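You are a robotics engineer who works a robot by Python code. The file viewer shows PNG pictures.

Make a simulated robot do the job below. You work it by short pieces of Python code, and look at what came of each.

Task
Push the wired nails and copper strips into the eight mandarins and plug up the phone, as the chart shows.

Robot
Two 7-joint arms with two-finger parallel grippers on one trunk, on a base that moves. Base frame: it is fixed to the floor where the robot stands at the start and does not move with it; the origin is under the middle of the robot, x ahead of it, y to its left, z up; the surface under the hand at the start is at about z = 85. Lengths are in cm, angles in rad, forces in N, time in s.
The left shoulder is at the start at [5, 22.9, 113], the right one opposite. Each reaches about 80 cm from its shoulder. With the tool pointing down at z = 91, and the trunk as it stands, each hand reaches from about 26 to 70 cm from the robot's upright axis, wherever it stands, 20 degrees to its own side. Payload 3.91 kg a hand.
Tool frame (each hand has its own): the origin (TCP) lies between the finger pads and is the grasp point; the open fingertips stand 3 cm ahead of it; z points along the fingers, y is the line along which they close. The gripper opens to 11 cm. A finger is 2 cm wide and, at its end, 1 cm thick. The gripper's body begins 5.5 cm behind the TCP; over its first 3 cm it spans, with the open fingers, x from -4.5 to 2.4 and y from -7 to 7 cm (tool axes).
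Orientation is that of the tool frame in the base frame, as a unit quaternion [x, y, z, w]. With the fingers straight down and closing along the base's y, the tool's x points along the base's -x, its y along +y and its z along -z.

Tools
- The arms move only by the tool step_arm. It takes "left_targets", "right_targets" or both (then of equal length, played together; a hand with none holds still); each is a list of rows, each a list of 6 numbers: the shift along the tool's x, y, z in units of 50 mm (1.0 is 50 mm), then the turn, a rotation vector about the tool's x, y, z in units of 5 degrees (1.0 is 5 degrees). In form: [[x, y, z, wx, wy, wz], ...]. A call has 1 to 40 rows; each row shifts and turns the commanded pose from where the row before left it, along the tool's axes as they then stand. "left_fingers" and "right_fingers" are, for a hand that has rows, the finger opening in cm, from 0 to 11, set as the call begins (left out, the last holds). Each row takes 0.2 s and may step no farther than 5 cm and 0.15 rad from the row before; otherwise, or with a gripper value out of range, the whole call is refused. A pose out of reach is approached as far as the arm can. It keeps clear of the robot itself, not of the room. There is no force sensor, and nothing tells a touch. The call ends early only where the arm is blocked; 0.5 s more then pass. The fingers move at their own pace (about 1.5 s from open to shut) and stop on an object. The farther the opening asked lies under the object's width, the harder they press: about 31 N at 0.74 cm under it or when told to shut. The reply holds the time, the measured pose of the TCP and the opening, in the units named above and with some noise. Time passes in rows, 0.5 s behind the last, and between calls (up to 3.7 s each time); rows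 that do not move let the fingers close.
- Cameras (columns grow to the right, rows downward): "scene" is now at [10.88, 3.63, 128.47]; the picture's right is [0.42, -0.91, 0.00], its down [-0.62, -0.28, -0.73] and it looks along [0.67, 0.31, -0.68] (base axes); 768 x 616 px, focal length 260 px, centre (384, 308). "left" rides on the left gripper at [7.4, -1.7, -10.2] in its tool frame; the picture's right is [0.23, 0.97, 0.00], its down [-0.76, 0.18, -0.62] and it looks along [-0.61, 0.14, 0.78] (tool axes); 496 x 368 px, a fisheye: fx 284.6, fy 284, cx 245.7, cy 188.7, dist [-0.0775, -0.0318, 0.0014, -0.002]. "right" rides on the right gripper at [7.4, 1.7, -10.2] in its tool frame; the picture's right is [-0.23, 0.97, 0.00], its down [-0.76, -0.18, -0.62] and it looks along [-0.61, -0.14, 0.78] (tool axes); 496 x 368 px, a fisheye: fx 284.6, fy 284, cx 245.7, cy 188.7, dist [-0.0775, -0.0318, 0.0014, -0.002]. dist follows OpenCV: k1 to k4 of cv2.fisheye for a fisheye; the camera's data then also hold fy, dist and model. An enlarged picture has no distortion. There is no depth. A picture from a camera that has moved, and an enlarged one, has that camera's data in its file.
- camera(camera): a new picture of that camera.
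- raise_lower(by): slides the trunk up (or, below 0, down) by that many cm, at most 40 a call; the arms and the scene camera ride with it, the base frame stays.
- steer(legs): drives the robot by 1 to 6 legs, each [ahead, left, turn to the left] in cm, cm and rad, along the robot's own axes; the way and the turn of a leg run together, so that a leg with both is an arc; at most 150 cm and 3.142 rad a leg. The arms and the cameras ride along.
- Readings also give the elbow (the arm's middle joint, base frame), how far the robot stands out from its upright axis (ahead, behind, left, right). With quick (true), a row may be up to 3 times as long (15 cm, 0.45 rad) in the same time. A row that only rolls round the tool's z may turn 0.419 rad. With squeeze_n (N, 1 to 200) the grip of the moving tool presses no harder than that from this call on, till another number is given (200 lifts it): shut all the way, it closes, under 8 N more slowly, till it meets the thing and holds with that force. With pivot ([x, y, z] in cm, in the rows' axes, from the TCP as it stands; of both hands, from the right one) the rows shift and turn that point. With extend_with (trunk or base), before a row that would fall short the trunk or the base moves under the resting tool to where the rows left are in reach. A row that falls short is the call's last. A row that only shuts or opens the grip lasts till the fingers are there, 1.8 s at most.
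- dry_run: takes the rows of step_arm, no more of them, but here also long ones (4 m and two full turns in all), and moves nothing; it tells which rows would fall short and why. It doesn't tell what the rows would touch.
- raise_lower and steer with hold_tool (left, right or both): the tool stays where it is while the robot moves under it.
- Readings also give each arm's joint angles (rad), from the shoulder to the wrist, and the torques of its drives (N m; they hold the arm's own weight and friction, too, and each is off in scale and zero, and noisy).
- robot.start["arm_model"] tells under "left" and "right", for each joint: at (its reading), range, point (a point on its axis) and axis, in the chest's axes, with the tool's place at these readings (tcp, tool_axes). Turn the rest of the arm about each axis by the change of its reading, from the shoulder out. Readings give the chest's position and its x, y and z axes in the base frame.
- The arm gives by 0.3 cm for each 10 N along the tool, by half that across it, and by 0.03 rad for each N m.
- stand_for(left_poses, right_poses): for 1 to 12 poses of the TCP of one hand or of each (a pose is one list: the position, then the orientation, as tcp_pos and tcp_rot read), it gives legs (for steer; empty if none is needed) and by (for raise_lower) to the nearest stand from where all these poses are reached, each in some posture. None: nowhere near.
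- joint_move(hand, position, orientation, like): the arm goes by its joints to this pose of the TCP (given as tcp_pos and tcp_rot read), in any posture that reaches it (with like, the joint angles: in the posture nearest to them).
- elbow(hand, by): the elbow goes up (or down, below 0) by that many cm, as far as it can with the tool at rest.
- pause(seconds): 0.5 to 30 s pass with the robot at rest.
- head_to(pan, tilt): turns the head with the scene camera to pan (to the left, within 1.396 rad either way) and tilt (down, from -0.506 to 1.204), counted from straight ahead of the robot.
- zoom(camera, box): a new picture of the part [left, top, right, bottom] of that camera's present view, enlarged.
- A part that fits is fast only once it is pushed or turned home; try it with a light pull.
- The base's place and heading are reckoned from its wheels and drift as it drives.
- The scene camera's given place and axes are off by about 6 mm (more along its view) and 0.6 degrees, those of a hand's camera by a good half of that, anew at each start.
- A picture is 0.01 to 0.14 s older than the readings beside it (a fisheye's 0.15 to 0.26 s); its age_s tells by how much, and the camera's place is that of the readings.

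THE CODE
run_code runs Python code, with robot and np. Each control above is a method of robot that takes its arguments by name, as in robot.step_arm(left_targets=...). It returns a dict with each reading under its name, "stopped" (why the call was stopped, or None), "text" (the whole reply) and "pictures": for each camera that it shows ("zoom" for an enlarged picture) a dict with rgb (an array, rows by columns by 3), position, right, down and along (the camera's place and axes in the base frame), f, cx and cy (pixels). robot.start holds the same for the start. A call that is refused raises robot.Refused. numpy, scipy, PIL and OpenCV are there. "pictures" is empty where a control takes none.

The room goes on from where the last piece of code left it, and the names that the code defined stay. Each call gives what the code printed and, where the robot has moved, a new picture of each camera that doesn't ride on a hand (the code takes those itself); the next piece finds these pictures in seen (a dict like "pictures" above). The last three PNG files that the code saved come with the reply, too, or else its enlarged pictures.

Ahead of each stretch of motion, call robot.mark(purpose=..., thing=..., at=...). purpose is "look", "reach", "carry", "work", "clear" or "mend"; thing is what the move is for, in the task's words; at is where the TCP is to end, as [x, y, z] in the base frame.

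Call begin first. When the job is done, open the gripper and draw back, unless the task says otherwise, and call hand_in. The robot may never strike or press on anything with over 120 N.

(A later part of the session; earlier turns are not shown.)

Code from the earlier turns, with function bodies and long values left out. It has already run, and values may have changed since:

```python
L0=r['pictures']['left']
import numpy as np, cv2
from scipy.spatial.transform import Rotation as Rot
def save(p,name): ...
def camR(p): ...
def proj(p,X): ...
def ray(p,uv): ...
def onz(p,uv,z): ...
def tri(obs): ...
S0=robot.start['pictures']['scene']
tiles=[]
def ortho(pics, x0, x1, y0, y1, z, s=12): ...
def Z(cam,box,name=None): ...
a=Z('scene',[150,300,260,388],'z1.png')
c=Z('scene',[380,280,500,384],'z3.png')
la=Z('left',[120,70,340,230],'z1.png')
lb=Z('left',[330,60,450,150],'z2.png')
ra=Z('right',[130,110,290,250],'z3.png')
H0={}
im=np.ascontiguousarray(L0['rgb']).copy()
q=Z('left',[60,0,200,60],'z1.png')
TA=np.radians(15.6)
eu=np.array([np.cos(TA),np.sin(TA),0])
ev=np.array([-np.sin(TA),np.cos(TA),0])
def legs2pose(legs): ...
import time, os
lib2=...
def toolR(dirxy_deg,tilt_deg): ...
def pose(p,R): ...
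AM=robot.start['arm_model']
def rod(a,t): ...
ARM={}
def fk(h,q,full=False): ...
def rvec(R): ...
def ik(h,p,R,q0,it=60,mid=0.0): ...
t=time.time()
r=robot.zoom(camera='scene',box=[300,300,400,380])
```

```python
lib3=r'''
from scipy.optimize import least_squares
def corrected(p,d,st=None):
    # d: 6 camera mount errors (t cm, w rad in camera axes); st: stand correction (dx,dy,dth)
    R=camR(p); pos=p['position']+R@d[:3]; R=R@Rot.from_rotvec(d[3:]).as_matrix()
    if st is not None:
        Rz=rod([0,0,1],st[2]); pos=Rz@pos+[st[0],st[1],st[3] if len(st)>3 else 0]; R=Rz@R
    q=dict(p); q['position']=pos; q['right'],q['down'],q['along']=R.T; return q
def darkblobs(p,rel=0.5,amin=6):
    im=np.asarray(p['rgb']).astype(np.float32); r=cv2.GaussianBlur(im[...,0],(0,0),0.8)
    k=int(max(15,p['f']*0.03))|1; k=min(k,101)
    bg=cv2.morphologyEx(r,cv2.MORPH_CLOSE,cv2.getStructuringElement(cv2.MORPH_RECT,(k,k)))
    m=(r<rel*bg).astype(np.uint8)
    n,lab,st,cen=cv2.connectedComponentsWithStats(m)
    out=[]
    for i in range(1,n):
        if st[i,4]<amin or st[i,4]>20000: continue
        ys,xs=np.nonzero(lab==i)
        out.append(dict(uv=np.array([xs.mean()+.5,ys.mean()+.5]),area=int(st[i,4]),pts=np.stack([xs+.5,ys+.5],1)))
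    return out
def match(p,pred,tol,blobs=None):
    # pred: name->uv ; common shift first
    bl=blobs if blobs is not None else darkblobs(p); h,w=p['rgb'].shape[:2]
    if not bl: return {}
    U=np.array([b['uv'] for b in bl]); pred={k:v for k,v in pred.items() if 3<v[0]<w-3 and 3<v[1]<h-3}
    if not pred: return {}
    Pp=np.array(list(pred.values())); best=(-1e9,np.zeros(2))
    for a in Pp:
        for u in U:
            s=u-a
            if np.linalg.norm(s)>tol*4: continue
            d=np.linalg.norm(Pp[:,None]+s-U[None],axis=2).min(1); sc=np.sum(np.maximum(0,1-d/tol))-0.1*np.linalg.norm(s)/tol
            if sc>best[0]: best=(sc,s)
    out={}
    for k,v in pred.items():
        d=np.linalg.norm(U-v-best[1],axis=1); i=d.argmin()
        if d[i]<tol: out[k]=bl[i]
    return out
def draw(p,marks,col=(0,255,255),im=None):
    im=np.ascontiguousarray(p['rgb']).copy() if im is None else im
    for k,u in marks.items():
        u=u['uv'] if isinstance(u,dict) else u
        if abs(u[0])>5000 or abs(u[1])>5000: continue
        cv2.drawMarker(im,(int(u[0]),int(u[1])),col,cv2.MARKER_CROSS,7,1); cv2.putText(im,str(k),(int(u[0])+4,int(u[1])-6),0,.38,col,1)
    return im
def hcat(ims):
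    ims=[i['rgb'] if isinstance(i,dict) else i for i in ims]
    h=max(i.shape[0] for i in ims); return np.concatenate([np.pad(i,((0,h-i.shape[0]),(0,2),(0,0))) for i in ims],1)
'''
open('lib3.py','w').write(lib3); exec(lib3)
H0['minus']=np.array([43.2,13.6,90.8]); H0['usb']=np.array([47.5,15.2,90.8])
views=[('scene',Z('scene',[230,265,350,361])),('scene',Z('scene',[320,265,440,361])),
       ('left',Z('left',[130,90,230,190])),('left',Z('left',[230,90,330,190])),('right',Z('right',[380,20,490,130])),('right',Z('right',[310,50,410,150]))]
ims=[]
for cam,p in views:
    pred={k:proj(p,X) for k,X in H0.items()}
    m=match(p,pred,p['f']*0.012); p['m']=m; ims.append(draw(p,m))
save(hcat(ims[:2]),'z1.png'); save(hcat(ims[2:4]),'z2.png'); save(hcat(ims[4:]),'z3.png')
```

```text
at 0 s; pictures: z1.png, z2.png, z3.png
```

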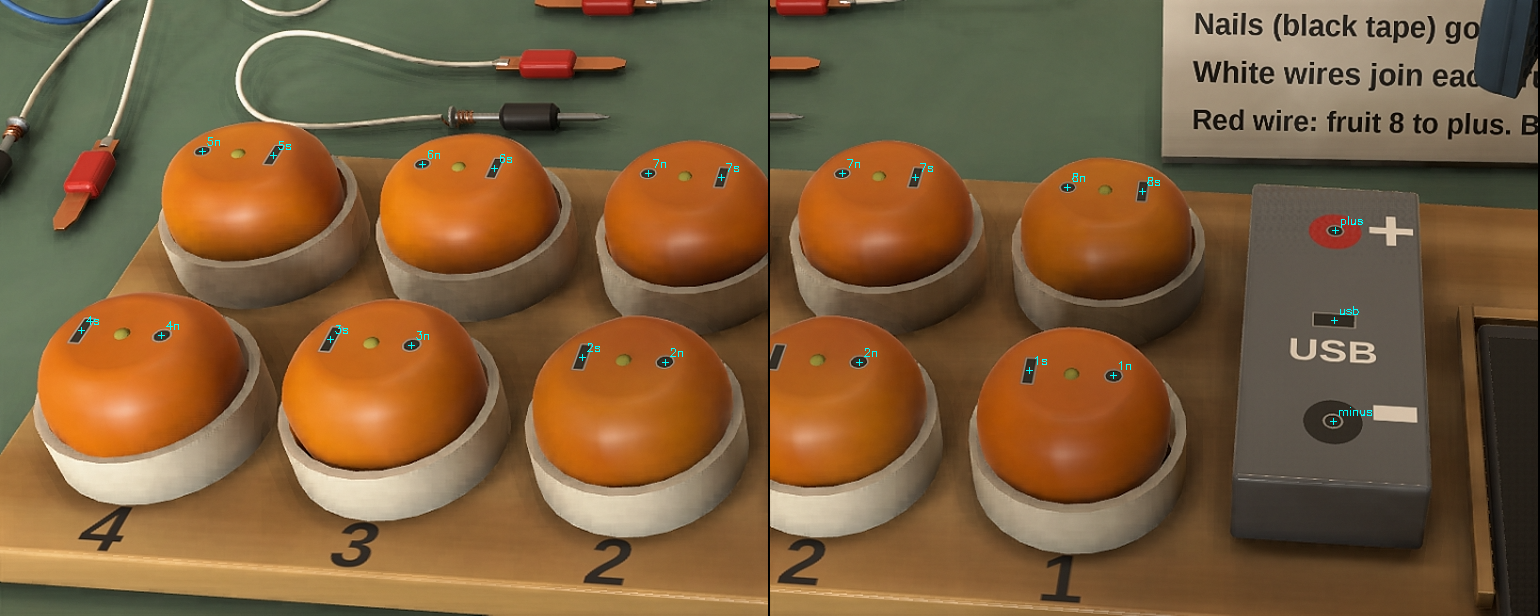

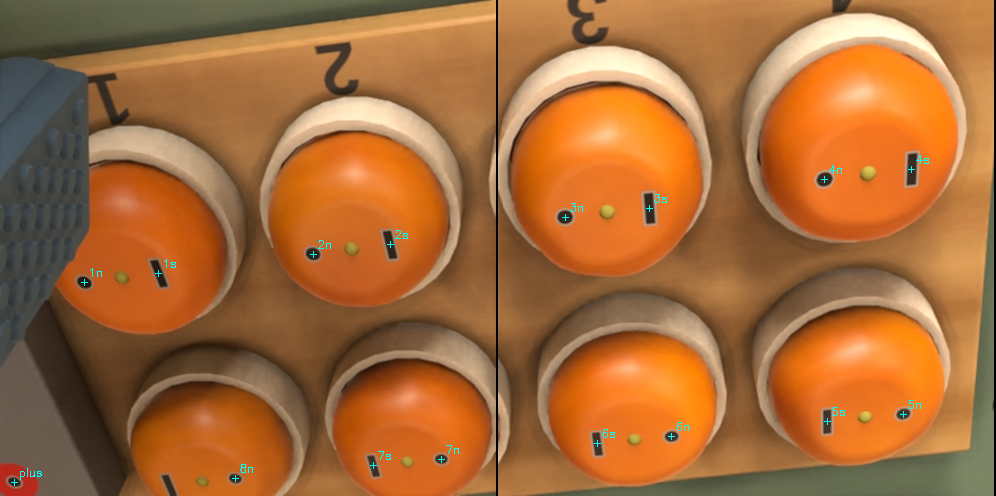

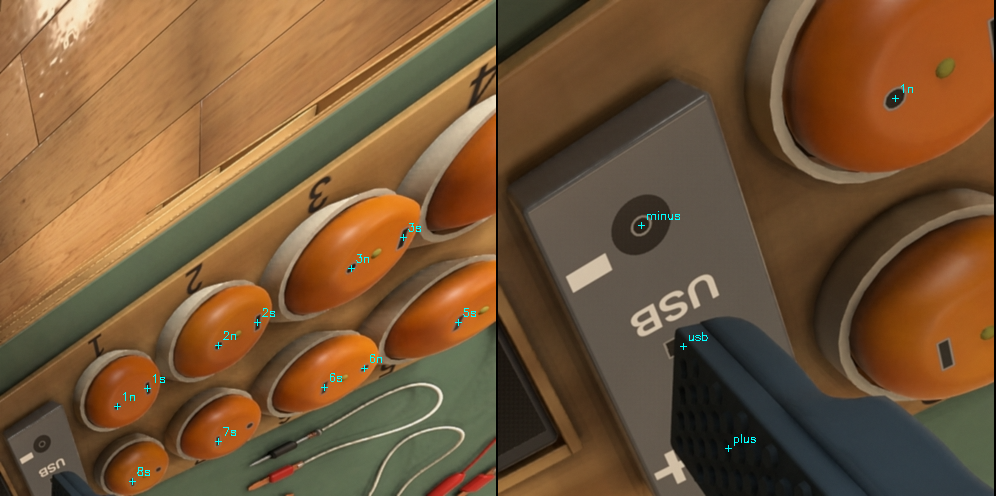

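```python
lib4=r'''
from scipy.sparse import lil_matrix
def meta(p): return {k:v for k,v in p.items() if k not in ('rgb','m')}
def addobs(cam,p,m,st,skip=(),w=1.0,frame=None):
    for k,b in m.items():
        if k in skip: continue
        uv=b['uv'] if isinstance(b,dict) else np.array(b,float)
        pp=meta(p); d=camR(pp).T@ray(pp,uv)
        OBS.append(dict(cam=cam,pos=np.array(pp['position'],float),R=camR(pp),d=d,k=k,st=st,w=w,frame=frame,key=(cam,)+tuple(np.round(pp['position'],2))+tuple(np.round(pp['along'],4))))
def BA(verbose=True,sig=0.0006,extra=None,thr=3):
    cams=['scene','left','right']; pts=sorted({o['k'] for o in OBS}); sts=sorted({o['st'] for o in OBS}); keys=sorted({o['key'] for o in OBS})
    ci=np.array([cams.index(o['cam']) for o in OBS]); pi=np.array([pts.index(o['k']) for o in OBS]); si=np.array([sts.index(o['st']) for o in OBS]); ki=np.array([keys.index(o['key']) for o in OBS])
    POS=np.array([o['pos'] for o in OBS]); RR=np.array([o['R'] for o in OBS]); D=np.array([o['d'] for o in OBS]); W=np.array([o['w'] for o in OBS])
    tf=np.array([o['frame'] is not None for o in OBS]); FP=np.array([o['frame'][0] if o['frame'] is not None else np.zeros(3) for o in OBS]); FR=np.array([o['frame'][1] if o['frame'] is not None else np.eye(3) for o in OBS])
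    e1=np.cross(D,[0,1,0]); e1/=np.linalg.norm(e1,axis=1)[:,None]; e2=np.cross(D,e1)
    n0=18; n1=n0+4*len(sts); n2=n1+3*len(pts); n3=n2+6*len(keys)
    x0=np.r_[np.concatenate([CAL[c] for c in cams]),np.concatenate([STAND.get(s,STAND[max(STAND)]) for s in sts]),np.concatenate([PT[k] for k in pts]),np.zeros(6*len(keys))]
    P0=np.array([PT[k] for k in pts])
    ps=np.r_[.4,.4,.8,.007,.007,.007,[.25,.25,.4,.004,.004,.004]*2]
    ss=np.concatenate([[1e-3,1e-3,1e-5,1e-3] if s==0 else [5,5,.1,.05] for s in sts])
    ks=np.tile([.03,.03,.03,.0007,.0007,.0007],len(keys))
    def res(x):
        C=x[:18].reshape(3,6)[ci]+x[n2:n3].reshape(-1,6)[ki]; S=x[n0:n1].reshape(-1,4)[si]; X=x[n1:n2].reshape(-1,3)[pi]
        c,s=np.cos(S[:,2]),np.sin(S[:,2]); Y=X-np.stack([S[:,0],S[:,1],S[:,3]],1)
        Y=np.stack([c*Y[:,0]+s*Y[:,1],-s*Y[:,0]+c*Y[:,1],Y[:,2]],1)
        Y[tf]=(np.einsum('nij,nj->ni',FR,X)+FP)[tf]
        v=np.einsum('nji,nj->ni',RR,Y-POS)-C[:,:3]; v=Rot.from_rotvec(-C[:,3:]).apply(v); v/=np.linalg.norm(v,axis=1)[:,None]
        return np.stack([(v*e1).sum(1),(v*e2).sum(1)],1)/sig*W[:,None]
    def f(x):
        r=res(x); n=np.linalg.norm(r,axis=1,keepdims=True); r=r/np.sqrt(np.sqrt(1+(n/1.5)**2))/np.sqrt(np.sqrt(1+(n/6)**2))
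        ex=extra({k:x[n1+3*i:n1+3*i+3] for i,k in enumerate(pts)}) if extra else []
        return np.r_[r.ravel(),x[:18]/ps,x[n0:n1]/ss,(x[n1:n2]-P0.ravel())/20,x[n2:n3]/ks,ex]
    x=x0.copy(); lam=1e-4
    groups=[[i] for i in range(18)]+[list(range(n0+j,n1,4)) for j in range(4)]+[list(range(n2+j,n3,6)) for j in range(6)]
    N=len(OBS); rows=np.arange(2*N); 
    for it in range(40):
        r=f(x); J=np.zeros((len(r),len(x)))
        for i in list(range(18))+list(range(n1,n2)):
            xx=x.copy(); xx[i]+=1e-6; J[:,i]=(f(xx)-r)/1e-6
        for base,nb,idx,end in ((n0,4,si,n1),(n2,6,ki,n3)):
            for j in range(nb):
                xx=x.copy(); xx[base+j:end:nb]+=1e-6; dr=(f(xx)-r)/1e-6
                J[rows,base+nb*np.repeat(idx,2)+j]=dr[:2*N]
                ii=np.arange(base+j,end,nb); J[2*N+ii,ii]=dr[2*N+ii]
        Hh=J.T@J; g=J.T@r
        while True:
            dx=-np.linalg.solve(Hh+lam*np.diag(np.diag(Hh)),g); c1=np.sum(f(x+dx)**2)
            if c1<=np.sum(r**2) or lam>1e3: break
            lam*=10
        x=x+dx; lam=max(lam/10,1e-10)
        if np.sum(r**2)-c1<1e-3 and it>3: break
    sd=np.sqrt(np.diag(np.linalg.inv(Hh)))
    for i,c in enumerate(cams): CAL[c]=x[6*i:6*i+6]
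    for i,s in enumerate(sts): STAND[s]=x[n0+4*i:n0+4*i+4]
    for i,k in enumerate(pts): PT[k]=x[n1+3*i:n1+3*i+3]; PSD[k]=sd[n1+3*i:n1+3*i+3]
    r=res(x); n=np.linalg.norm(r,axis=1); KE=x[n2:n3].reshape(-1,6)
    for o,v in zip(OBS,n): o['res']=v
    if verbose:
        print('n',len(OBS),'median res',np.median(n).round(2),'cost',round(c1,1),'it',it)
        for i,c in enumerate(cams): print(c,CAL[c][:3],np.degrees(CAL[c][3:]),'sd',sd[6*i:6*i+3],np.degrees(sd[6*i+3:6*i+6]))
        for i,s in enumerate(sts):
            if s and s>=max(sts)-1: print('stand',s,STAND[s][[0,1,3]],np.degrees(STAND[s][2]).round(3),'sd',sd[n0+4*i:n0+4*i+2])
        print('pose noise rms',np.sqrt((KE[:,:3]**2).mean()).round(3),np.sqrt((KE[:,3:]**2).mean()).round(5))
        print('bad',[(i,o['cam'],o['k'],round(v,1)) for i,(o,v) in enumerate(zip(OBS,n)) if v>thr][:30])
'''
open('lib4.py','w').write(lib4); exec(lib4)
OBS=[]; CAL={c:np.zeros(6) for c in ('scene','left','right')}; STAND={0:np.zeros(4)}; PT={k:v.copy() for k,v in H0.items()}; PSD={}
for i,(cam,p) in enumerate(views):
    addobs(cam,p,p['m'],0,skip=('usb','plus') if i==5 else (),w=0.35 if i==4 else (0.7 if cam!='scene' else 1))
for k,o in dict(W1nt=[('scene',a,(401,337)),('left',lb,(73,250))],W1st=[('scene',a,(508,241)),('left',lb,(50,308))],bc=[('scene',a,(493,351)),('left',la,(475,99))],
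   Bnt=[('scene',c,(686,139)),('right',ra,(400,344))],Bpt=[('scene',c,(706,205)),('right',ra,(362,299))],
   W3nt=[('scene',views[0][1],(610,117)),('left',la,(306,369)),('right',views[4][1],(249,467))]).items():
    PT[k]=tri([(p,uv) for _,p,uv in o])[0]
    for cam,p,uv in o: addobs(cam,p,{k:uv},0,w=0.3)
BA()
for k in PT: print(k,PT[k],PSD[k])
```

```text
n 64 median res 0.1 cost 11.8 it 16
scene [-0.2  -0.18  0.1 ] [-0.18 -0.09 -0.36] sd [0.22 0.24 0.32] [0.24 0.2  0.19]
left [ 0.    0.33 -0.07] [-0.31  0.03  0.02] sd [0.24 0.19 0.28] [0.19 0.2  0.16]
right [-0.22 -0.33  0.21] [ 0.15 -0.08 -0.09] sd [0.2 0.2 0.3] [0.2  0.19 0.17]
pose noise rms 0.003 7e-05
bad []
1s [40.64 22.5  92.36] [0.31 0.21 0.48]
1n [41.54 20.11 92.36] [0.32 0.2  0.48]
2s [37.87 29.73 92.38] [0.29 0.26 0.48]
2n [38.78 27.35 92.37] [0.3  0.24 0.48]
3s [35.24 37.14 92.39] [0.28 0.32 0.49]
3n [36.1  34.74 92.39] [0.28 0.3  0.49]
4s [32.27 44.29 92.43] [0.27 0.41 0.5 ]
4n [33.16 41.91 92.41] [0.27 0.38 0.5 ]
5n [40.58 47.42 92.42] [0.35 0.46 0.53]
5s [41.48 45.06 92.39] [0.34 0.43 0.52]
6n [43.27 40.1  92.38] [0.35 0.37 0.5 ]
6s [44.16 37.72 92.38] [0.36 0.34 0.5 ]
7n [46.13 32.79 92.38] [0.38 0.29 0.5 ]
7s [47.02 30.4  92.38] [0.38 0.27 0.5 ]
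8n [48.79 25.47 92.35] [0.4  0.23 0.5 ]
8s [49.59 23.04 92.42] [0.43 0.24 0.52]
plus [52.07 16.92 90.98] [0.45 0.21 0.53]
minus [43.85 13.85 90.97] [0.34 0.2  0.51]
usb [47.99 15.39 90.92] [13.71  4.26 13.93]
W1nt [25.94 50.01 86.75] [0.27 0.53 0.67]
W1st [29.88 50.38 86.66] [0.3  0.55 0.69]
bc [26.07 45.72 88.17] [0.26 0.46 0.62]
Bnt [64.76 -0.09 86.39] [1.06 0.35 1.04]
Bpt [60.93 -1.39 86.52] [0.85 0.36 0.92]
W3nt [54.21 40.98 86.5 ] [0.51 0.43 0.63]
at 0 s; pictures: none, as the robot has not moved
```

```python
def C(cam,p,st=None): return corrected(p,CAL[cam],STAND[ST if st is None else st])
ST=0
def orthoF(pics,u0,u1,v0,v1,z,ang,s=12,grid=10):
    e1=np.array([np.cos(ang),np.sin(ang),0]); e2=np.array([-np.sin(ang),np.cos(ang),0])
    us=np.arange(u1,u0,-1/s); vs=np.arange(v1,v0,-1/s)
    U,V=np.meshgrid(us,vs,indexing='ij'); X=U[...,None]*e1+V[...,None]*e2+np.array([0,0,z])
    out=np.zeros(X.shape,np.uint8)
    for p in pics:
        uv=proj(p,X).astype(np.float32); h,w=p['rgb'].shape[:2]
        m=(uv[...,0]>1)&(uv[...,0]<w-2)&(uv[...,1]>1)&(uv[...,1]<h-2)
        im=cv2.remap(np.ascontiguousarray(p['rgb']),uv[...,0]-.5,uv[...,1]-.5,cv2.INTER_LINEAR); out[m]=im[m]
    for x in np.arange(np.ceil(u0/grid)*grid,u1+.01,grid):
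        r=int(round((u1-x)*s)); out[r:r+1,:]=(out[r:r+1,:]*.5+100).astype(np.uint8); cv2.putText(out,'%g'%x,(2,r-2),0,.45,(255,255,0),1)
    for y in np.arange(np.ceil(v0/grid)*grid,v1+.01,grid):
        c=int(round((v1-y)*s)); out[:,c:c+1]=(out[:,c:c+1]*.5+100).astype(np.uint8); cv2.putText(out,'%g'%y,(c+2,14),0,.45,(255,255,0),1)
    return out
Sc=C('scene',S0)
for n,uv in dict(FL=(112,341),FR=(667,418),BL=(240,232),BM=(380,241)).items():
    X=onz(Sc,uv,85.9); print(n,X,X@eu,X@ev)
save(orthoF([Sc]+[C('scene',t) for t in tiles],30,95,-48,68,86.4,TA,12),'top.png')
for k in ('1n','4s','5n','8s','plus','minus'): print(k,PT[k]@eu,PT[k]@ev)
Z('scene',[215,225,315,305],'z2.png');
```

```text
FL [19.03 70.83 85.9 ] 37.37114572589277 63.10205362102068
FR [ 48.27 -30.9   85.9 ] 38.17958234803178 -42.74200035363731
BL [66.86 85.39 85.9 ] 87.35878462430496 64.26640883884413
BM [82.02 38.14 85.9 ] 89.25971087384981 14.675840801216486
1n 45.416889397528216 8.198075321742895
4s 42.9913989427485 33.976545619558955
5n 51.83413387440553 34.76369654633
8s 53.95834727037993 8.851729723382718
plus 54.69976328656097 2.2896261903486423
minus 45.954532790622004 1.5447756989178245
at 0 s; pictures: top.png, z2.png
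```

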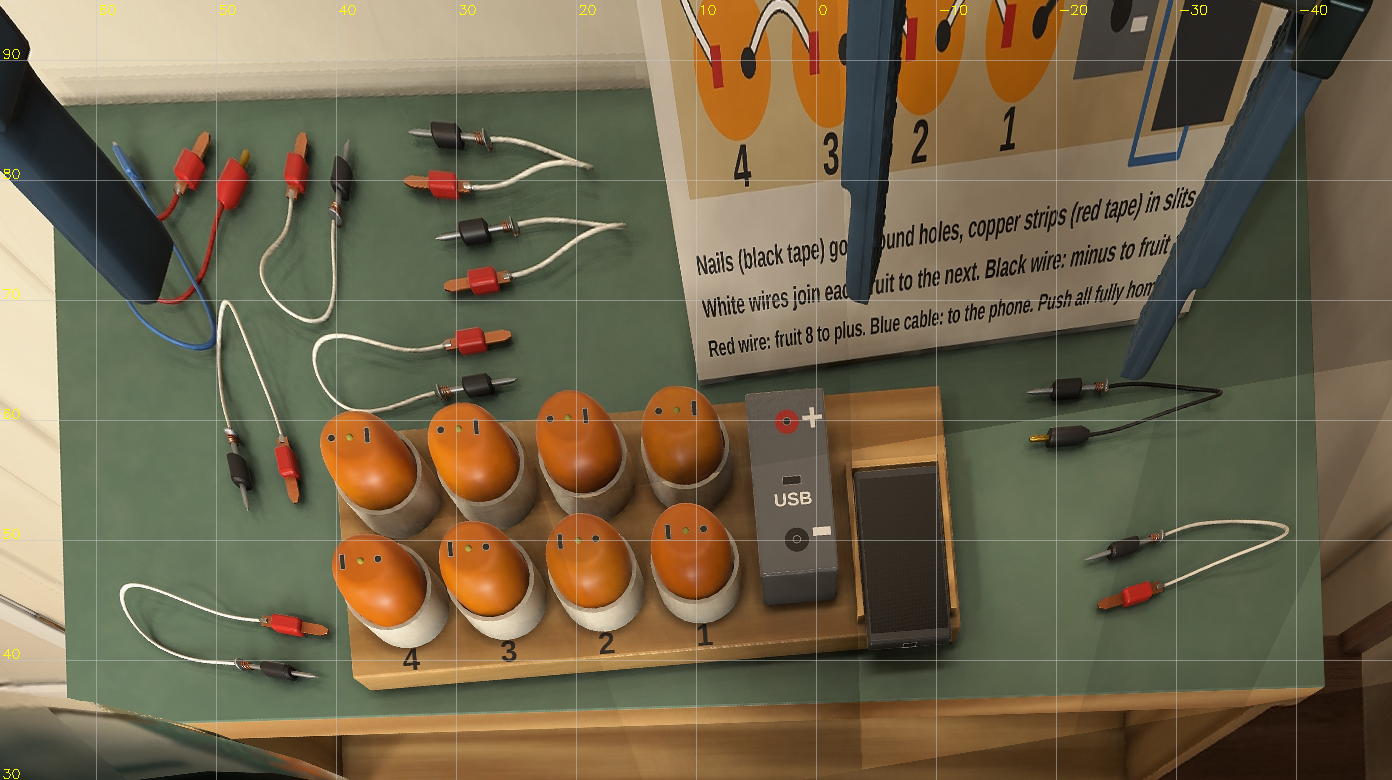

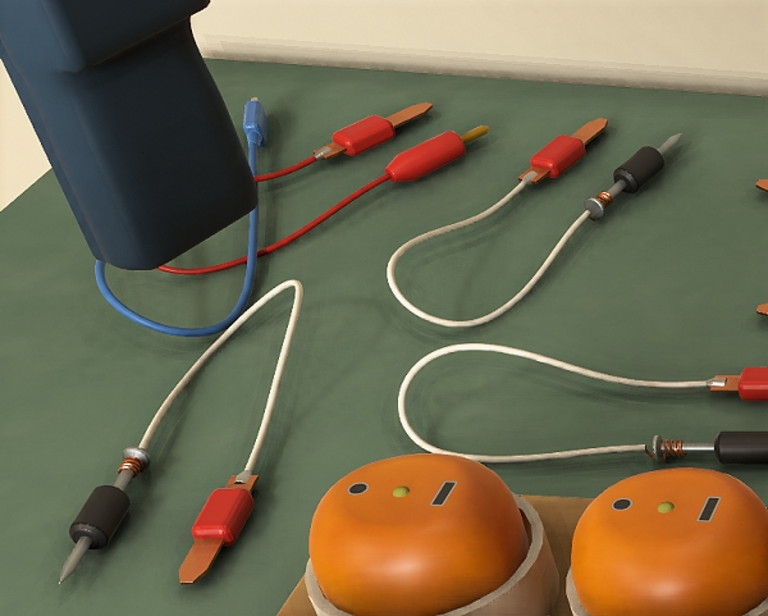

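```python
def q2R(q): return Rot.from_quat(q).as_matrix()
def boxedges(lo,hi):
    import itertools
    V=np.array(list(itertools.product(*zip(lo,hi)))); E=[(i,j) for i in range(8) for j in range(i) if bin(i^j).count('1')==1]
    return [(V[i],V[j]) for i,j in E]
def drawlines(im,p,segs,col):
    for A,B in segs:
        uv=proj(p,np.linspace(A,B,8))
        if np.abs(uv).max()<5000: cv2.polylines(im,[np.round((uv-.5)*16).astype(np.int32)],False,col,1,cv2.LINE_AA,4)
zr=Z('scene',[410,0,650,320]); zl=Z('scene',[0,0,280,280])
ims=[]
for h,zz,sg in (('right',zr,1),('left',zl,-1)):
    pc=C('scene',zz); im=np.ascontiguousarray(zz['rgb']).copy(); P=np.array(robot.start[h+'_tcp_pos']); R=q2R(robot.start[h+'_tcp_rot'])
    for lo,hi,col in (([-1,5.5,0],[1,6.5,3],(255,255,0)),([-1,-6.5,0],[1,-5.5,3],(255,255,0)),([-4.5,-7,-8.5],[2.4,7,-5.5],(255,0,0)),([-4.5,-4.5,-24],[4.5,4.5,-13],(0,255,255)),([6.5,1.7*sg-2,-13.5],[10.5,1.7*sg+2,-9],(255,0,255))):
        drawlines(im,pc,[(R@A+P,R@B+P) for A,B in boxedges(lo,hi)],col)
    ims.append(im)
save(hcat(ims),'z1.png')
# chart
A0=onz(Sc,(381.5,290.5),85.9); B0=onz(Sc,(541.5,293),85.9); e=(B0-A0)/np.linalg.norm(B0-A0)
d=ray(Sc,(383,164)); t=((A0-Sc['position'])@e)/(d@e); T0=Sc['position']+t*d
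print('chart BL',A0@eu,A0@ev,'BR',B0@eu,B0@ev,'TL',T0@eu,T0@ev,T0[2])
for zt in (108,112,116): X=onz(Sc,(383,164),zt); print(zt,X@eu,X@ev,(X-A0)@e)
```

```text
chart BL 63.473063448814415 9.769863726436961 BR 69.30358162183697 -31.172900729323796 TL 79.11840443989524 11.997862890250051 111.6705681221411
108 93.81231986773592 14.435933874799938 -0.3421095445800984
112 77.79963197977 11.77904708951645 0.030704181465714755
116 61.78694409180408 9.122160304232967 0.4035179075115217
at 0 s; pictures: z1.png
```

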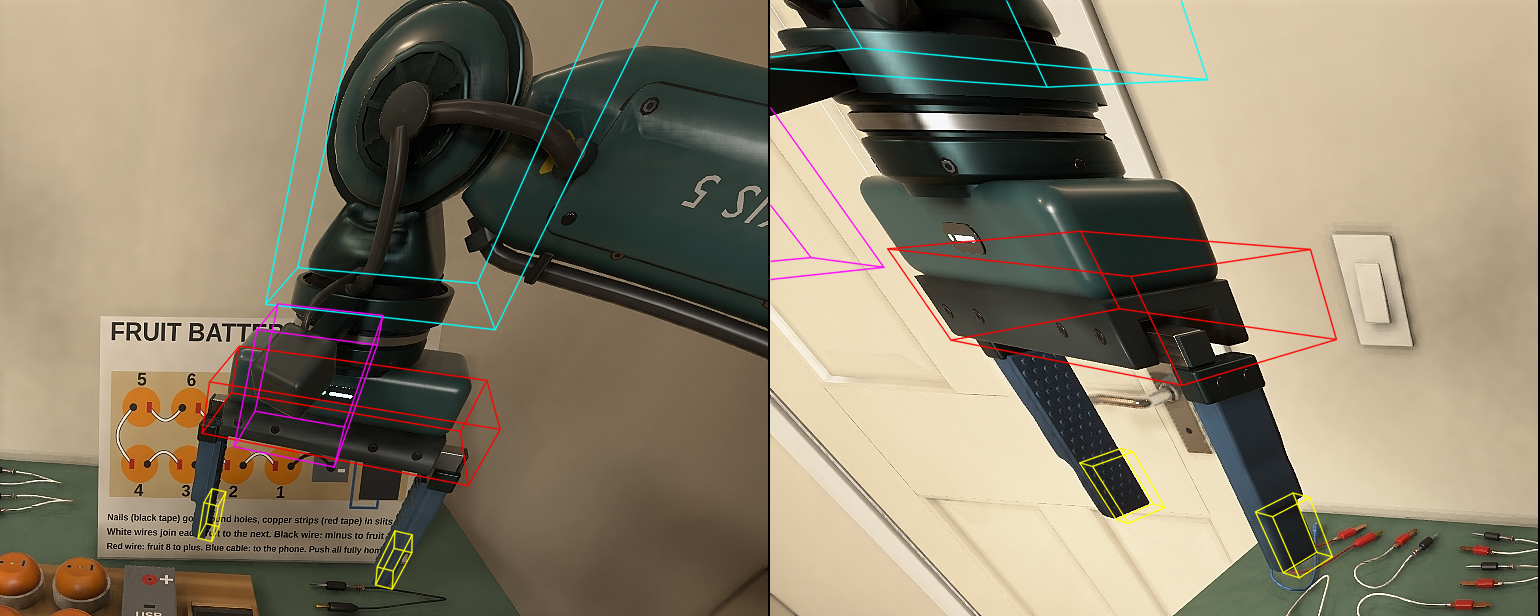

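```python
lib5=r'''
from scipy.spatial.transform import Slerp
def q2R(q): return Rot.from_quat(q).as_matrix()
TA=np.radians(15.6); eu=np.array([np.cos(TA),np.sin(TA),0]); ev=np.array([-np.sin(TA),np.cos(TA),0]); ez=np.array([0,0,1.])
def T(u,v,z): return eu*u+ev*v+ez*z
def uvz(X): X=np.asarray(X); return np.stack([X@eu,X@ev,X@ez],-1)
def TR(az,tilt): return toolR(az+15.6,tilt)
def curve(wps,blend=0.35,n=60):
    # dense path through waypoints [(p,R)], corners rounded
    P=[np.array(w[0],float) for w in wps]; Rs=[w[1] for w in wps]
    def lin(i,t): return P[i]+(P[i+1]-P[i])*t, Rs[i]@Rot.from_rotvec(rvec(Rs[i].T@Rs[i+1])*t).as_matrix()
    out=[]; m=len(P)-1
    L=[max(np.linalg.norm(P[i+1]-P[i]),25*np.linalg.norm(rvec(Rs[i].T@Rs[i+1])),1e-6) for i in range(m)]
    bl=[0]+[blend*min(L[i],L[i+1]) for i in range(m-1)]+[0]
    for i in range(m):
        a=bl[i]/L[i]; b=1-bl[i+1]/L[i]
        for t in np.linspace(a,b,n): out.append(lin(i,t))
        if i<m-1:
            a2=bl[i+1]/L[i+1]
            for t in np.linspace(0,1,n//2)[1:-1]:
                pa,Ra=lin(i,b+(1-b)*t); pb,Rb=lin(i+1,a2*t)
                out.append((pa+(pb-pa)*t,Ra@Rot.from_rotvec(rvec(Ra.T@Rb)*t).as_matrix()))
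    return out
def cost_of(c,v,w):
    d=[max(np.linalg.norm(c[i+1][0]-c[i][0])/v,np.linalg.norm(rvec(c[i][1].T@c[i+1][1]))/w) for i in range(len(c)-1)]
    return np.r_[0,np.cumsum(d)]
def nrows(c,v,w,ramp=2): 
    s=cost_of(c,v,w)[-1]; return int(max(1,np.ceil(s+min(ramp,s)-1e-6)))
def sample(c,v,w,N,ramp=2):
    s=cost_of(c,v,w); r=min(ramp,N/2); t=np.arange(N)+.5
    sp=np.minimum(1,np.minimum(t,N-t)/max(r,1e-6)); u=np.cumsum(sp)/sp.sum()*s[-1]; out=[]
    for x in u:
        i=min(max(np.searchsorted(s,x)-1,0),len(c)-2); f=0 if s[i+1]-s[i]<1e-12 else min(1,(x-s[i])/(s[i+1]-s[i]))
        out.append((c[i][0]+(c[i+1][0]-c[i][0])*f,c[i][1]@Rot.from_rotvec(rvec(c[i][1].T@c[i+1][1])*f).as_matrix()))
    out[-1]=c[-1]; return out
def torows(p0,R0,poses):
    rows=[]
    for p,R in poses:
        rows.append([float(x) for x in np.r_[R0.T@(p-p0)/5,rvec(R0.T@R)/np.radians(5)]]); p0,R0=p,R
    return rows
def simpath(h,poses,q0,chest):
    # poses in the frame of chest=(pos,R); returns joint path, errors, link points in that frame
    q=np.array(q0); Q=[];E=[];PP=[]
    for p,R in poses:
        q,e,er=ik(h,chest[1].T@(p-chest[0]),chest[1].T@R,q,it=25,mid=0.02); Q.append(q);E.append((e,er))
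        PP.append(fk(h,q,True)[2]@chest[1].T+chest[0])
    return np.array(Q),np.array(E),np.array(PP)
'''
open('lib5.py','w').write(lib5); exec(lib5)
def standT(u,v,hd,z=112.98): return (T(u,v,z),rod(ez,TA+np.radians(hd)))
ch0=(np.array([0,0,112.98]),np.eye(3))
def tohere(st,p,R): return st[1].T@(p-st[0])+ch0[0], st[1].T@R
def fromhere(st,p,R): return st[1]@(p-ch0[0])+st[0], st[1]@R
def G2tcp(G,R,g=(0,0,2.3)): return G-R@np.array(g)
stA=standT(10,14,-25)
pl0,Rl0=np.array(robot.start['left_tcp_pos']),q2R(robot.start['left_tcp_rot'])
Rp=TR(88,45); Pp=G2tcp(T(79.7,31,86.4),Rp)
Ri=TR(95,-45); Pi=G2tcp(PT['7s']+ez*1.2,Ri)
w0=fromhere(stA,pl0,Rl0)
wps=[w0,(T(62,32,106),TR(110,20)),(Pp+ez*6,Rp),(Pp,Rp),(Pp+ez*10-eu*4,Rp),(T(60,30,116),TR(95,0)),(T(55,25,116),Ri),(Pi+ez*4,Ri),(Pi,Ri)]
Q,E,PP=simpath('left',sample(curve(wps,0.01),4,.14,60),robot.start['left_joint angles'],stA)
for i in range(0,60,4): print(Q[i],E[i],uvz(PP[i,3]),uvz(PP[i,5]))
loc=[tohere(stA,*w) for w in wps]
for n in (3,8):
    r=robot.dry_run(left_targets=torows(pl0,Rl0,loc[1:n+1])); print(r)
```

```text
[ 0.24  2.05  0.38  2.14 -0.81  1.8  -2.47] [0. 0.] [ 33.97  57.98 128.06] [ 47.8   32.45 135.91]
[-0.05  2.1   0.42  2.03 -0.93  1.75 -2.82] [0. 0.] [ 37.72  55.35 129.32] [ 54.17  30.3  131.88]
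[-1.11  1.92  1.49  1.89 -1.29  1.99 -2.98] [1.66 0.14] [ 46.35  53.77 118.32] [ 60.28  28.66 127.27]
[-1.13  2.11  1.28  1.9  -1.4   1.99 -2.98] [5.99 0.19] [ 49.62  49.12 119.9 ] [ 60.42  21.07 120.94]
[-1.13  0.86  2.55  1.73 -2.84  1.99 -2.98] [76.14  2.94] [ 17.95  62.31 106.25] [ 24.1   69.22 134.87]
[ 1.81  0.43 -2.44  0.86  1.66 -1.66 -0.87] [0. 0.] [ 54.82  31.48 118.17] [ 78.7   16.24 108.08]
[ 1.7   0.44 -2.37  0.84  1.58 -1.64 -0.84] [0. 0.] [ 55.17  31.3  115.2 ] [ 78.3   15.95 103.64]
[ 1.93  0.58 -2.3   1.16  1.56 -1.8  -0.75] [0. 0.] [ 54.    36.03 121.12] [ 74.8   16.24 112.19]
[ 2.16  0.84 -2.16  1.5   1.69 -1.86 -0.62] [0. 0.] [ 50.58  44.57 124.26] [ 69.24  21.06 122.26]
[ 2.34  1.05 -2.01  1.69  1.87 -1.91 -0.5 ] [0. 0.] [ 46.77  50.8  124.21] [ 63.43  26.65 130.83]
[ 2.43  1.21 -1.88  1.8   2.04 -1.86 -0.4 ] [0. 0.] [ 44.15  54.63 122.14] [ 58.91  31.7  134.82]
[ 2.39  1.38 -1.79  1.93  2.13 -1.64 -0.37] [0. 0.] [ 42.09  57.44 118.47] [ 56.4   35.39 133.09]
[ 2.33  1.55 -1.74  2.07  2.21 -1.37 -0.39] [0. 0.] [ 39.27  59.76 114.61] [ 53.96  38.26 129.67]
[ 2.16  1.59 -1.83  2.24  2.06 -1.1  -0.4 ] [0. 0.] [ 38.52  60.21 113.24] [ 53.03  35.18 121.47]
[ 1.96  1.53 -1.96  2.32  1.84 -0.81 -0.36] [0. 0.] [ 40.07  59.35 113.43] [ 52.19  31.83 113.12]
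{'stopped': None, 'text': 'left hand would fall short: row 1, 2, 3 (row 1: joint 6, 7 at its end (1 is at the shoulder); short by 5.2 cm and 0.244 rad; another posture of the arm reaches the last pose; with extend_with the robot looks for a place from which the rows are in reach)', 'left hand would fall short': 'row 1, 2, 3 (row 1: joint 6, 7 at its end (1 is at the shoulder); short by 5.2 cm and 0.244 rad; another posture of the arm reaches the last pose; with extend_with the robot looks for a place from which the rows are in reach)', 'pictures': {}}
{'stopped': None, 'text': 'left hand would fall short: row 1, 2, 3, 4, 5, 6, 7, 8 (row 1: joint 6, 7 at its end (1 is at the shoulder); short by 5.2 cm and 0.244 rad; another posture of the arm reaches the last pose; with extend_with the robot looks for a place from which the rows are in reach)', 'left hand would fall short': 'row 1, 2, 3, 4, 5, 6, 7, 8 (row 1: joint 6, 7 at its end (1 is at the shoulder); short by 5.2 cm and 0.244 rad; another posture of the arm reaches the last pose; with extend_with the robot looks for a place from which the rows are in reach)', 'pictures': {}}
at 0 s; pictures: scene
```

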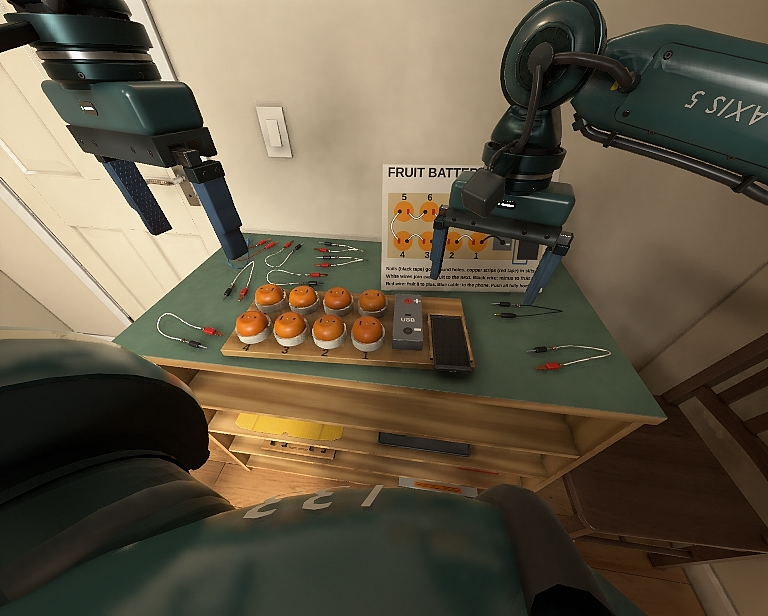

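```python
lib6=r'''
def wrap(a): return (a+np.pi)%(2*np.pi)-np.pi
def aik(h,p,R,sw):
    # analytic IK in chest frame; sw: swivel (0 = elbow straight down, +: outwards); returns list of q
    sg=1 if h=='left' else -1
    S=np.array([5,22.9*sg,0.]); Wr=p-19*R[:,2]; d=Wr-S; L=np.linalg.norm(d); l1=np.hypot(31,2); l2=np.hypot(30,2)
    if L>l1+l2-0.05 or L<15: return []
    n=d/L; dn=-ez-n*(-ez@n); dn/=np.linalg.norm(dn); o=np.cross(n,dn)*sg
    e=dn*np.cos(sw)+o*np.sin(sw)
    a=(l1**2-l2**2+L*L)/(2*L); E=S+a*n+np.sqrt(l1*l1-a*a)*e
    q4=np.pi-np.arccos((l1**2+l2**2-L*L)/(2*l1*l2))-np.arctan2(2,31)*-1*-1-np.arctan2(2,30)
    out=[]
    q4=np.pi-np.arccos((l1**2+l2**2-L*L)/(2*l1*l2))-np.arctan2(2,31)-np.arctan2(2,30)
    for q4c in (q4+2*(np.arctan2(2,31)+np.arctan2(2,30)),):
        E0=np.array([2,0,-31.]); W0=E0+rod([0,-1,0],q4c)@np.array([-2,0,-30.])
        def fr(A,B):
            x=B/np.linalg.norm(B); y=A-x*(A@x); y/=np.linalg.norm(y); return np.stack([x,y,np.cross(x,y)],1)
        Rs=fr(E-S,d)@fr(E0,W0).T
        e3=Rot.from_matrix(Rs).as_euler('YXZ')
        for a1,a2,a3 in (e3,(e3[0]+np.pi,np.pi-e3[1],e3[2]+np.pi)):
            q1,q2,q3=wrap(-a1),wrap(a2*sg),wrap(a3*sg)
            Rw=(Rs@rod([0,-1,0],q4c)).T@R@np.diag([-1,1,-1.])
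            b=Rot.from_matrix(Rw).as_euler('ZYZ')
            for b1,b2,b3 in (b,(b[0]+np.pi,-b[1],b[2]+np.pi)):
                out.append((np.array([q1,q2,q3,q4c,wrap(b1*sg),wrap(-b2),wrap(b3*sg)]),E))
    return out
def margin(h,q): r=ARM[h]['rng']; return np.minimum(q-r[:,0],r[:,1]-q)
def options(h,p,R,st,sws=range(0,141,20),zmin=96):
    pl=st[1].T@(p-st[0]); Rl=st[1].T@R; res=[]
    for sw in sws:
        for q,E in aik(h,pl,Rl,np.radians(sw)):
            m=margin(h,q).min(); Ew=st[1]@E+st[0]
            if m>0 and Ew[2]>zmin: res.append((sw,q,m,Ew))
    return res
def showopt(name,h,p,R,st):
    res=options(h,p,R,st); pl=st[1].T@(p-19*R[:,2]-st[0]); sg=1 if h=='left' else -1
    print(name,h,'wrist',pl.round(0),'L',np.linalg.norm(pl-[5,22.9*sg,0]).round(1))
    for br in (1,-1):
        rr=[r for r in res if r[1][5]*br>0]
        if rr:
            b=max(rr,key=lambda r:min(r[2],.6)-abs(r[0]-60)*.001); print('    br',br,'sw',sorted({r[0] for r in rr}),'best',b[0],b[1],round(b[2],2))
'''
open('lib6.py','w').write(lib6); exec(lib6)
for h in ('left','right'):
    p,R=fk(h,ARM[h]['at']); 
    for q,E in aik(h,p,R,1.5): print(h,q,np.linalg.norm(fk(h,q)[0]-p).round(2),np.linalg.norm(rvec(fk(h,q)[1].T@R)).round(3),E)
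```

```text
left [-3.13  1.25 -2.41  2.14  2.28 -1.95  0.84] 0.01 0.0 [ 6.41 51.93 10.97]
left [-3.13  1.25 -2.41  2.14 -0.86  1.95 -2.31] 0.0 0.0 [ 6.41 51.93 10.97]
left [ 0.01  1.89  0.73  2.14  2.28 -1.95  0.84] 0.01 0.0 [ 6.41 51.93 10.97]
left [ 0.01  1.89  0.73  2.14 -0.86  1.95 -2.31] 0.0 0.0 [ 6.41 51.93 10.97]
right [ 1.78  0.12 -1.32  1.48  1.76 -1.86  1.42] 0.01 0.0 [ 35.26 -24.59   6.83]
right [ 1.78  0.12 -1.32  1.48 -1.38  1.86 -1.72] 0.0 0.0 [ 35.26 -24.59   6.83]
right [-1.37  3.02  1.83  1.48  1.76 -1.86  1.42] 0.01 0.0 [ 35.26 -24.59   6.83]
right [-1.37  3.02  1.83  1.48 -1.38  1.86 -1.72] 0.02 0.0 [ 35.26 -24.59   6.83]
at 0 s; pictures: none, as the robot has not moved
```

```python
BAZ=20.5-15.6
def opt(name,h,G,az,tilt,st): R=TR(az,tilt); showopt(name,h,G2tcp(G,R),R,st)
def hole(k): return PT[k]+ez*1.2
print('--- A'); stA=standT(10,14,-25)
opt('W5s','left',T(79.7,31,86.4),88,45,stA); opt('W4s','left',T(71.6,27.7,86.4),100,35,stA)
opt('7s','left',hole('7s'),95,-45,stA); opt('6s','left',hole('6s'),95,-55,stA)
opt('hold','left',T(55,25,118),95,-45,stA)
opt('take','right',T(55,19,100),-130,-35,stA);opt('take','right',T(55,19,100),-175,-35,stA)
opt('8n','right',hole('8n'),-130,-35,stA); opt('7n','right',hole('7n'),-175,-35,stA)
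print('--- B'); stB=standT(9,27,0)
opt('W6s','left',T(80.5,43.4,86.4),-8,50,stB); opt('W2s','left',T(56.6,44,86.4),-168,35,stB); opt('W3s','left',T(66.4,28.6,86.4),-85,50,stB); opt('W1s','left',T(42.9,44.3,86.4),-95,50,stB)
opt('Rs','left',T(81,52,86.4),-27,45,stB); opt('Blue','left',T(82,57.5,86.4),25,45,stB)
for k in ('5s','4s','3s','1s'): opt(k,'left',hole(k),95,-40,stB)
for k in ('6n','5n'): opt(k,'right',hole(k),-175,-35,stB)
for k in ('4n','2n'): opt(k,'right',hole(k),-140,-35,stB)
print('--- C'); stC=standT(8,-2,0)
opt('W7s','right',T(45.4,-26.7,86.4),107,50,stC);opt('Bk','right',T(58.6,-21,86.4),94,50,stC);opt('minus','right',hole('minus'),-85,-40,stC)
```

```text
--- A
W5s left wrist [ 62.  31. -12.] L 58.6
    br 1 sw [0, 20, 60, 80, 100, 120, 140] best 120 [ 1.55  0.44 -2.12  0.71 -1.77  1.69  2.25] 0.32
    br -1 sw [0, 20, 40, 60, 80, 100, 120, 140] best 120 [ 1.55  0.44 -2.12  0.71  1.37 -1.69 -0.89] 0.32
W4s left wrist [57. 28. -9.] L 53.1
    br 1 sw [100, 120, 140] best 120 [ 1.72  0.59 -2.19  1.17 -1.5   1.69  2.68] 0.32
    br -1 sw [100, 120, 140] best 120 [ 1.72  0.59 -2.19  1.17  1.64 -1.69 -0.46] 0.32
7s left wrist [31. 34. -4.] L 28.3
    br 1 sw [60, 80, 100, 120, 140] best 60 [ 0.05  1.03  0.03  2.31 -1.66  1.25  2.78] 0.2
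    br -1 sw [60, 80, 100, 120, 140] best 60 [ 0.05  1.03  0.03  2.31  1.49 -1.25 -0.36] 0.2
6s left wrist [26. 43. -7.] L 29.4
    br 1 sw [60, 80, 100, 120, 140] best 60 [-0.51  0.9   0.61  2.27 -1.36  1.23  2.35] 0.24
    br -1 sw [60, 80, 100, 120, 140] best 60 [-0.51  0.9   0.61  2.27  1.78 -1.23 -0.79] 0.24
hold left wrist [29. 42. 20.] L 36.4
    br 1 sw [40, 60, 80, 100, 120] best 100 [ 0.46  2.07 -0.08  2.   -0.45  1.15  2.36] 0.5
    br -1 sw [40, 60, 80, 100] best 60 [ 1.19  1.47 -0.43  2.    2.2  -1.53 -0.32] 0.47
take right wrist [36. 12.  4.] L 46.4
    br 1 sw [60, 80, 100, 120, 140] best 100 [ 1.76 -0.08 -1.61  1.55 -1.6   0.94 -2.75] 0.25
    br -1 sw [40, 60, 80, 100, 120, 140] best 80 [ 1.52 -0.1  -1.38  1.55  1.31 -1.19  0.35] 0.3
take right wrist [28. 17.  4.] L 46.7
    br 1 sw [60, 80, 100, 120, 140] best 100 [ 1.77 -0.29 -1.58  1.53 -1.98  1.37 -1.77] 0.11
    br -1 sw [60, 80, 100, 120, 140] best 100 [ 1.77 -0.29 -1.58  1.53  1.16 -1.37  1.37] 0.11
8n right wrist [38.  4. -2.] L 42.6
    br 1 sw [60, 80, 100, 120, 140] best 100 [ 1.67  0.14 -1.74  1.73 -1.7   0.82 -2.78] 0.22
    br -1 sw [60, 80, 100, 120, 140] best 80 [ 1.41  0.15 -1.47  1.73  1.26 -1.09  0.29] 0.55
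7n right wrist [26. 17. -2.] L 45.2
    br 1 sw [40, 60, 80, 100, 120] best 80 [ 1.41 -0.29 -1.52  1.61 -2.32  1.53 -1.8 ] 0.11
    br -1 sw [40, 60, 80, 100, 120] best 80 [ 1.41 -0.29 -1.52  1.61  0.82 -1.53  1.34] 0.11
--- B
W6s left wrist [ 55.  19. -13.] L 52.1
    br 1 sw [60, 80, 100, 120, 140] best 100 [ 1.45  0.51 -1.79  1.23 -2.37  0.65  1.09] 0.49
    br -1 sw [60, 80, 100, 120, 140] best 80 [ 1.22  0.51 -1.39  1.23  0.66 -0.78 -2.29] 0.71
W2s left wrist [60. 20. -9.] L 55.4
    br 1 sw [80, 100, 120, 140] best 120 [ 1.67  0.36 -2.14  1.   -0.78  1.64 -2.46] 0.36
    br -1 sw [80, 100, 120, 140] best 120 [ 1.67  0.36 -2.14  1.    2.36 -1.64  0.68] 0.36
W3s left wrist [ 56.  18. -13.] L 52.8
    br 1 sw [60, 80, 100, 120, 140] best 60 [ 1.03  0.41 -1.02  1.19 -1.43  1.11 -1.02] 0.81
    br -1 sw [60, 80, 100, 140] best 60 [ 1.03  0.41 -1.02  1.19  1.71 -1.11  2.12] 0.81
W1s left wrist [ 35.  34. -13.] L 34.6
    br 1 sw [80, 100, 120, 140] best 80 [ 0.39  1.2  -0.66  2.07 -1.2   1.09 -1.18] 0.44
    br -1 sw [80, 100, 120] best 80 [ 0.39  1.2  -0.66  2.07  1.94 -1.09  1.96] 0.44
Rs left wrist [ 59.  32. -12.] L 55.5
    br 1 sw [40, 60, 80, 100, 120, 140] best 60 [ 1.06  0.56 -0.9   0.99 -1.94  0.86 -0.27] 0.92
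    br -1 sw [40, 60, 80, 100, 120] best 40 [ 0.94  0.44 -0.54  0.99  0.96 -1.01  2.77] 0.23
Blue left wrist [ 59.  24. -12.] L 55.6
    br 1 sw [60, 80, 100, 120, 140] best 100 [ 1.45  0.5  -1.76  0.99 -2.3   0.93  1.29] 0.56
    br -1 sw [40, 60, 80, 100, 120, 140] best 60 [ 1.1   0.44 -0.98  0.99  0.39 -1.13 -2.17] 0.84
5s left wrist [42. 19. -3.] L 37.2
    br 1 sw [60, 80, 100, 120] best 100 [ 1.71  0.83 -1.84  1.96 -1.2   0.74  2.6 ] 0.4
    br -1 sw [60, 80, 100, 120] best 60 [ 0.93  0.7  -0.87  1.96  1.5  -1.32 -0.44] 0.55
4s left wrist [33. 21. -3.] L 28.1
    br 1 sw [60, 80, 100, 120] best 60 [ 0.73  0.85 -0.74  2.32 -1.69  1.34  2.85] 0.15
    br -1 sw [60, 80, 100, 120] best 60 [ 0.73  0.85 -0.74  2.32  1.45 -1.34 -0.29] 0.19
3s left wrist [34. 13. -3.] L 30.6
    br 1 sw [140] best 140 [ 2.31  0.37 -2.5   2.23 -0.28  0.09  2.1 ] 0.07
    br -1 sw [60, 80, 100, 120] best 60 [ 0.93  0.62 -0.99  2.23  1.31 -1.3  -0.1 ] 0.29
1s left wrist [35. -3. -3.] L 39.5
    br 1 sw [80, 100, 120] best 120 [ 1.93  0.11 -2.01  1.87 -1.53  0.42 -2.84] 0.16
    br -1 sw [60, 80, 100, 120, 140] best 80 [ 1.38  0.21 -1.49  1.87  1.28 -0.98  0.19] 0.61
6n right wrist [31. -1. -2.] L 34.2
    br 1 sw [60, 80, 100, 120, 140] best 100 [ 1.69  0.31 -1.75  2.08 -2.15  1.48 -1.38] 0.43
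    br -1 sw [60, 80, 100, 120, 140] best 100 [ 1.69  0.31 -1.75  2.08  1.   -1.48  1.76] 0.43
5n right wrist [31.  7. -2.] L 39.2
    br 1 sw [60, 80, 100, 120, 140] best 100 [ 1.68  0.05 -1.72  1.88 -2.11  1.52 -1.34] 0.45
    br -1 sw [60, 80, 100, 120, 140] best 100 [ 1.68  0.05 -1.72  1.88  1.03 -1.52  1.8 ] 0.45
4n right wrist [25. -3. -2.] L 27.9
    br 1 sw [60, 80, 100, 120, 140] best 60 [ 1.05  0.29 -1.24  2.33 -2.42  1.74 -2.13] 0.19
    br -1 sw [60, 80, 100, 120, 140] best 60 [ 1.05  0.29 -1.24  2.33  0.72 -1.74  1.01] 0.19
2n right wrist [ 26. -19.  -2.] L 21.8
--- C
W7s right wrist [ 42. -40. -13.] L 43.0
    br 1 sw [80, 100, 120, 140] best 100 [ 1.32  1.25 -1.67  1.71 -0.77  1.22 -1.71] 0.78
    br -1 sw [80, 100, 120] best 80 [ 0.62  1.16 -0.78  1.71  2.1  -1.43  1.6 ] 0.57
Bk right wrist [ 52. -35. -13.] L 50.0
    br 1 sw [60, 80, 100, 120] best 80 [ 1.06  0.89 -1.19  1.36 -1.01  1.24 -1.41] 0.76
    br -1 sw [60, 80, 100, 120] best 80 [ 1.06  0.89 -1.19  1.36  2.13 -1.24  1.73] 0.73
minus right wrist [ 39. -10.  -4.] L 36.7
    br 1 sw [60, 80, 100, 120, 140] best 120 [ 1.96  0.47 -2.17  1.98 -0.92  0.43  2.47] 0.39
    br -1 sw [60, 80, 100, 120] best 60 [ 0.99  0.51 -1.05  1.98  1.43 -1.29 -0.38] 0.53
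at 0 s; pictures: none, as the robot has not moved
```

```python
lib7=r'''
def upd(r):
    global RD
    if 'left_tcp_pos' in r or 'right_tcp_pos' in r:
        RD={**RD,**{k:v for k,v in r.items() if k not in ('pictures','text')}}
    if r.get('stopped'): print('STOPPED:',r['stopped'])
    return r
def w2b(p,R=None):
    s=STAND[ST]; Rz=rod(ez,s[2]); q=Rz.T@(np.asarray(p,float)-[s[0],s[1],s[3]]); return q if R is None else (q,Rz.T@R)
def b2w(p,R=None):
    s=STAND[ST]; Rz=rod(ez,s[2]); q=Rz@np.asarray(p,float)+[s[0],s[1],s[3]]; return q if R is None else (q,Rz@R)
def tool(h): return b2w(RD[h+'_tcp_pos'],q2R(RD[h+'_tcp_rot']))
def chest(): return b2w(RD['chest position'],np.array(RD['chest axes'],float).T)
def mark(purpose,thing,at): robot.mark(purpose=purpose,thing=thing,at=[float(x) for x in np.round(w2b(at),1)])
def leg_to(u,v,hd):
    p,R=chest(); th=wrap(TA+np.radians(hd)-np.arctan2(R[1,0],R[0,0])); d=(R.T@(T(u,v,0)-p))[:2]
    M=np.eye(2) if abs(th)<1e-4 else np.array([[np.sin(th),np.cos(th)-1],[1-np.cos(th),np.sin(th)]])/th
    a=np.linalg.solve(M,d); return [float(a[0]),float(a[1]),float(th)]
def status():
    p,R=chest(); print('t',RD['clock'],'chest',uvz(p).round(1),'hd',round(np.degrees(np.arctan2(R[1,0],R[0,0])-TA),1),'out',RD['stands out'])
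    for h in ('left','right'):
        p,R=tool(h); print(h,'G',uvz(p+R[:,2]*2.3),'z',uvz(R[:,2]),'x',uvz(R[:,0]),'w',RD[h+'_grip_width'],'q',np.array(RD[h+'_joint angles']),'elb',uvz(b2w(RD[h+'_elbow'])).round(0))
def newstand():
    global ST
    STAND[ST+1]=STAND[ST].copy(); ST+=1
'''
open('lib7.py','w').write(lib7); exec(lib7)
RD={k:v for k,v in robot.start.items() if k not in ('pictures','text','arm_model')}
leg=leg_to(10,14,-25); print(leg)
mark('reach','white wire at the back, by the wall',fromhere(stA,pl0,Rl0)[0])
r=upd(robot.steer(legs=[leg])); newstand(); print(r['text']); status()
```

```text
[4.515247213320115, 16.63756784511491, -0.16406094925533532]
STOPPED: stopped in leg 1: the robot was blocked (the scanner: something stands in the base's way); the commanded pose is now the measured one
clock: 6.0
left_tcp_pos: [35.22, 42.45, 117.2]
left_tcp_rot: [0.07, 0.998, 0.0, 0.0]
left_grip_width: 11.01
left_joint angles: [0.265, 2.053, 0.379, 2.143, -0.799, 1.801, -2.445]
left_joint torques: [2.84, 8.76, 3.38, -4.54, -0.01, 0.04, 0.05]
left_elbow: [14.67, 62.95, 128.06]
right_tcp_pos: [46.41, 11.42, 109.89]
right_tcp_rot: [0.07, 0.998, 0.0, 0.0]
right_grip_width: 11.0
right_joint angles: [1.869, 0.134, -1.433, 1.484, -1.286, 1.766, -1.745]
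right_joint torques: [18.72, 2.33, 4.6, -0.99, -0.09, -0.19, -0.1]
right_elbow: [35.65, -16.01, 122.33]
trunk travel left (down, up): [-35.0, 15.3]
robot x, y, heading: [5.05, 13.67, -0.141]
stands out: [46.0, 29.5, 57.5, 30.9]
chest position: [4.86, 13.86, 113.02]
chest axes: [[0.9902, -0.1395, 0.0], [0.1395, 0.9902, 0.0], [0.0, 0.0, 1.0]]
head pan, tilt: [0.429, 0.745]
stopped in leg 1: the robot was blocked (the scanner: something stands in the base's way); the commanded pose is now the measured one
t 6.0 chest [  8.4  12.  113. ] hd -23.6 out [46.0, 29.5, 57.5, 30.9]
left G [ 45.34  31.41 114.9 ] z [ 0.  0. -1.] x [-0.92  0.4   0.  ] w 11.01 q [ 0.27  2.05  0.38  2.14 -0.8   1.8  -2.44] elb [ 31.  57. 128.]
right G [ 47.77  -1.48 107.59] z [ 0.  0. -1.] x [-0.92  0.4   0.  ] w 11.0 q [ 1.87  0.13 -1.43  1.48 -1.29  1.77 -1.75] elb [ 30. -25. 122.]
at 6 s; pictures: scene
```

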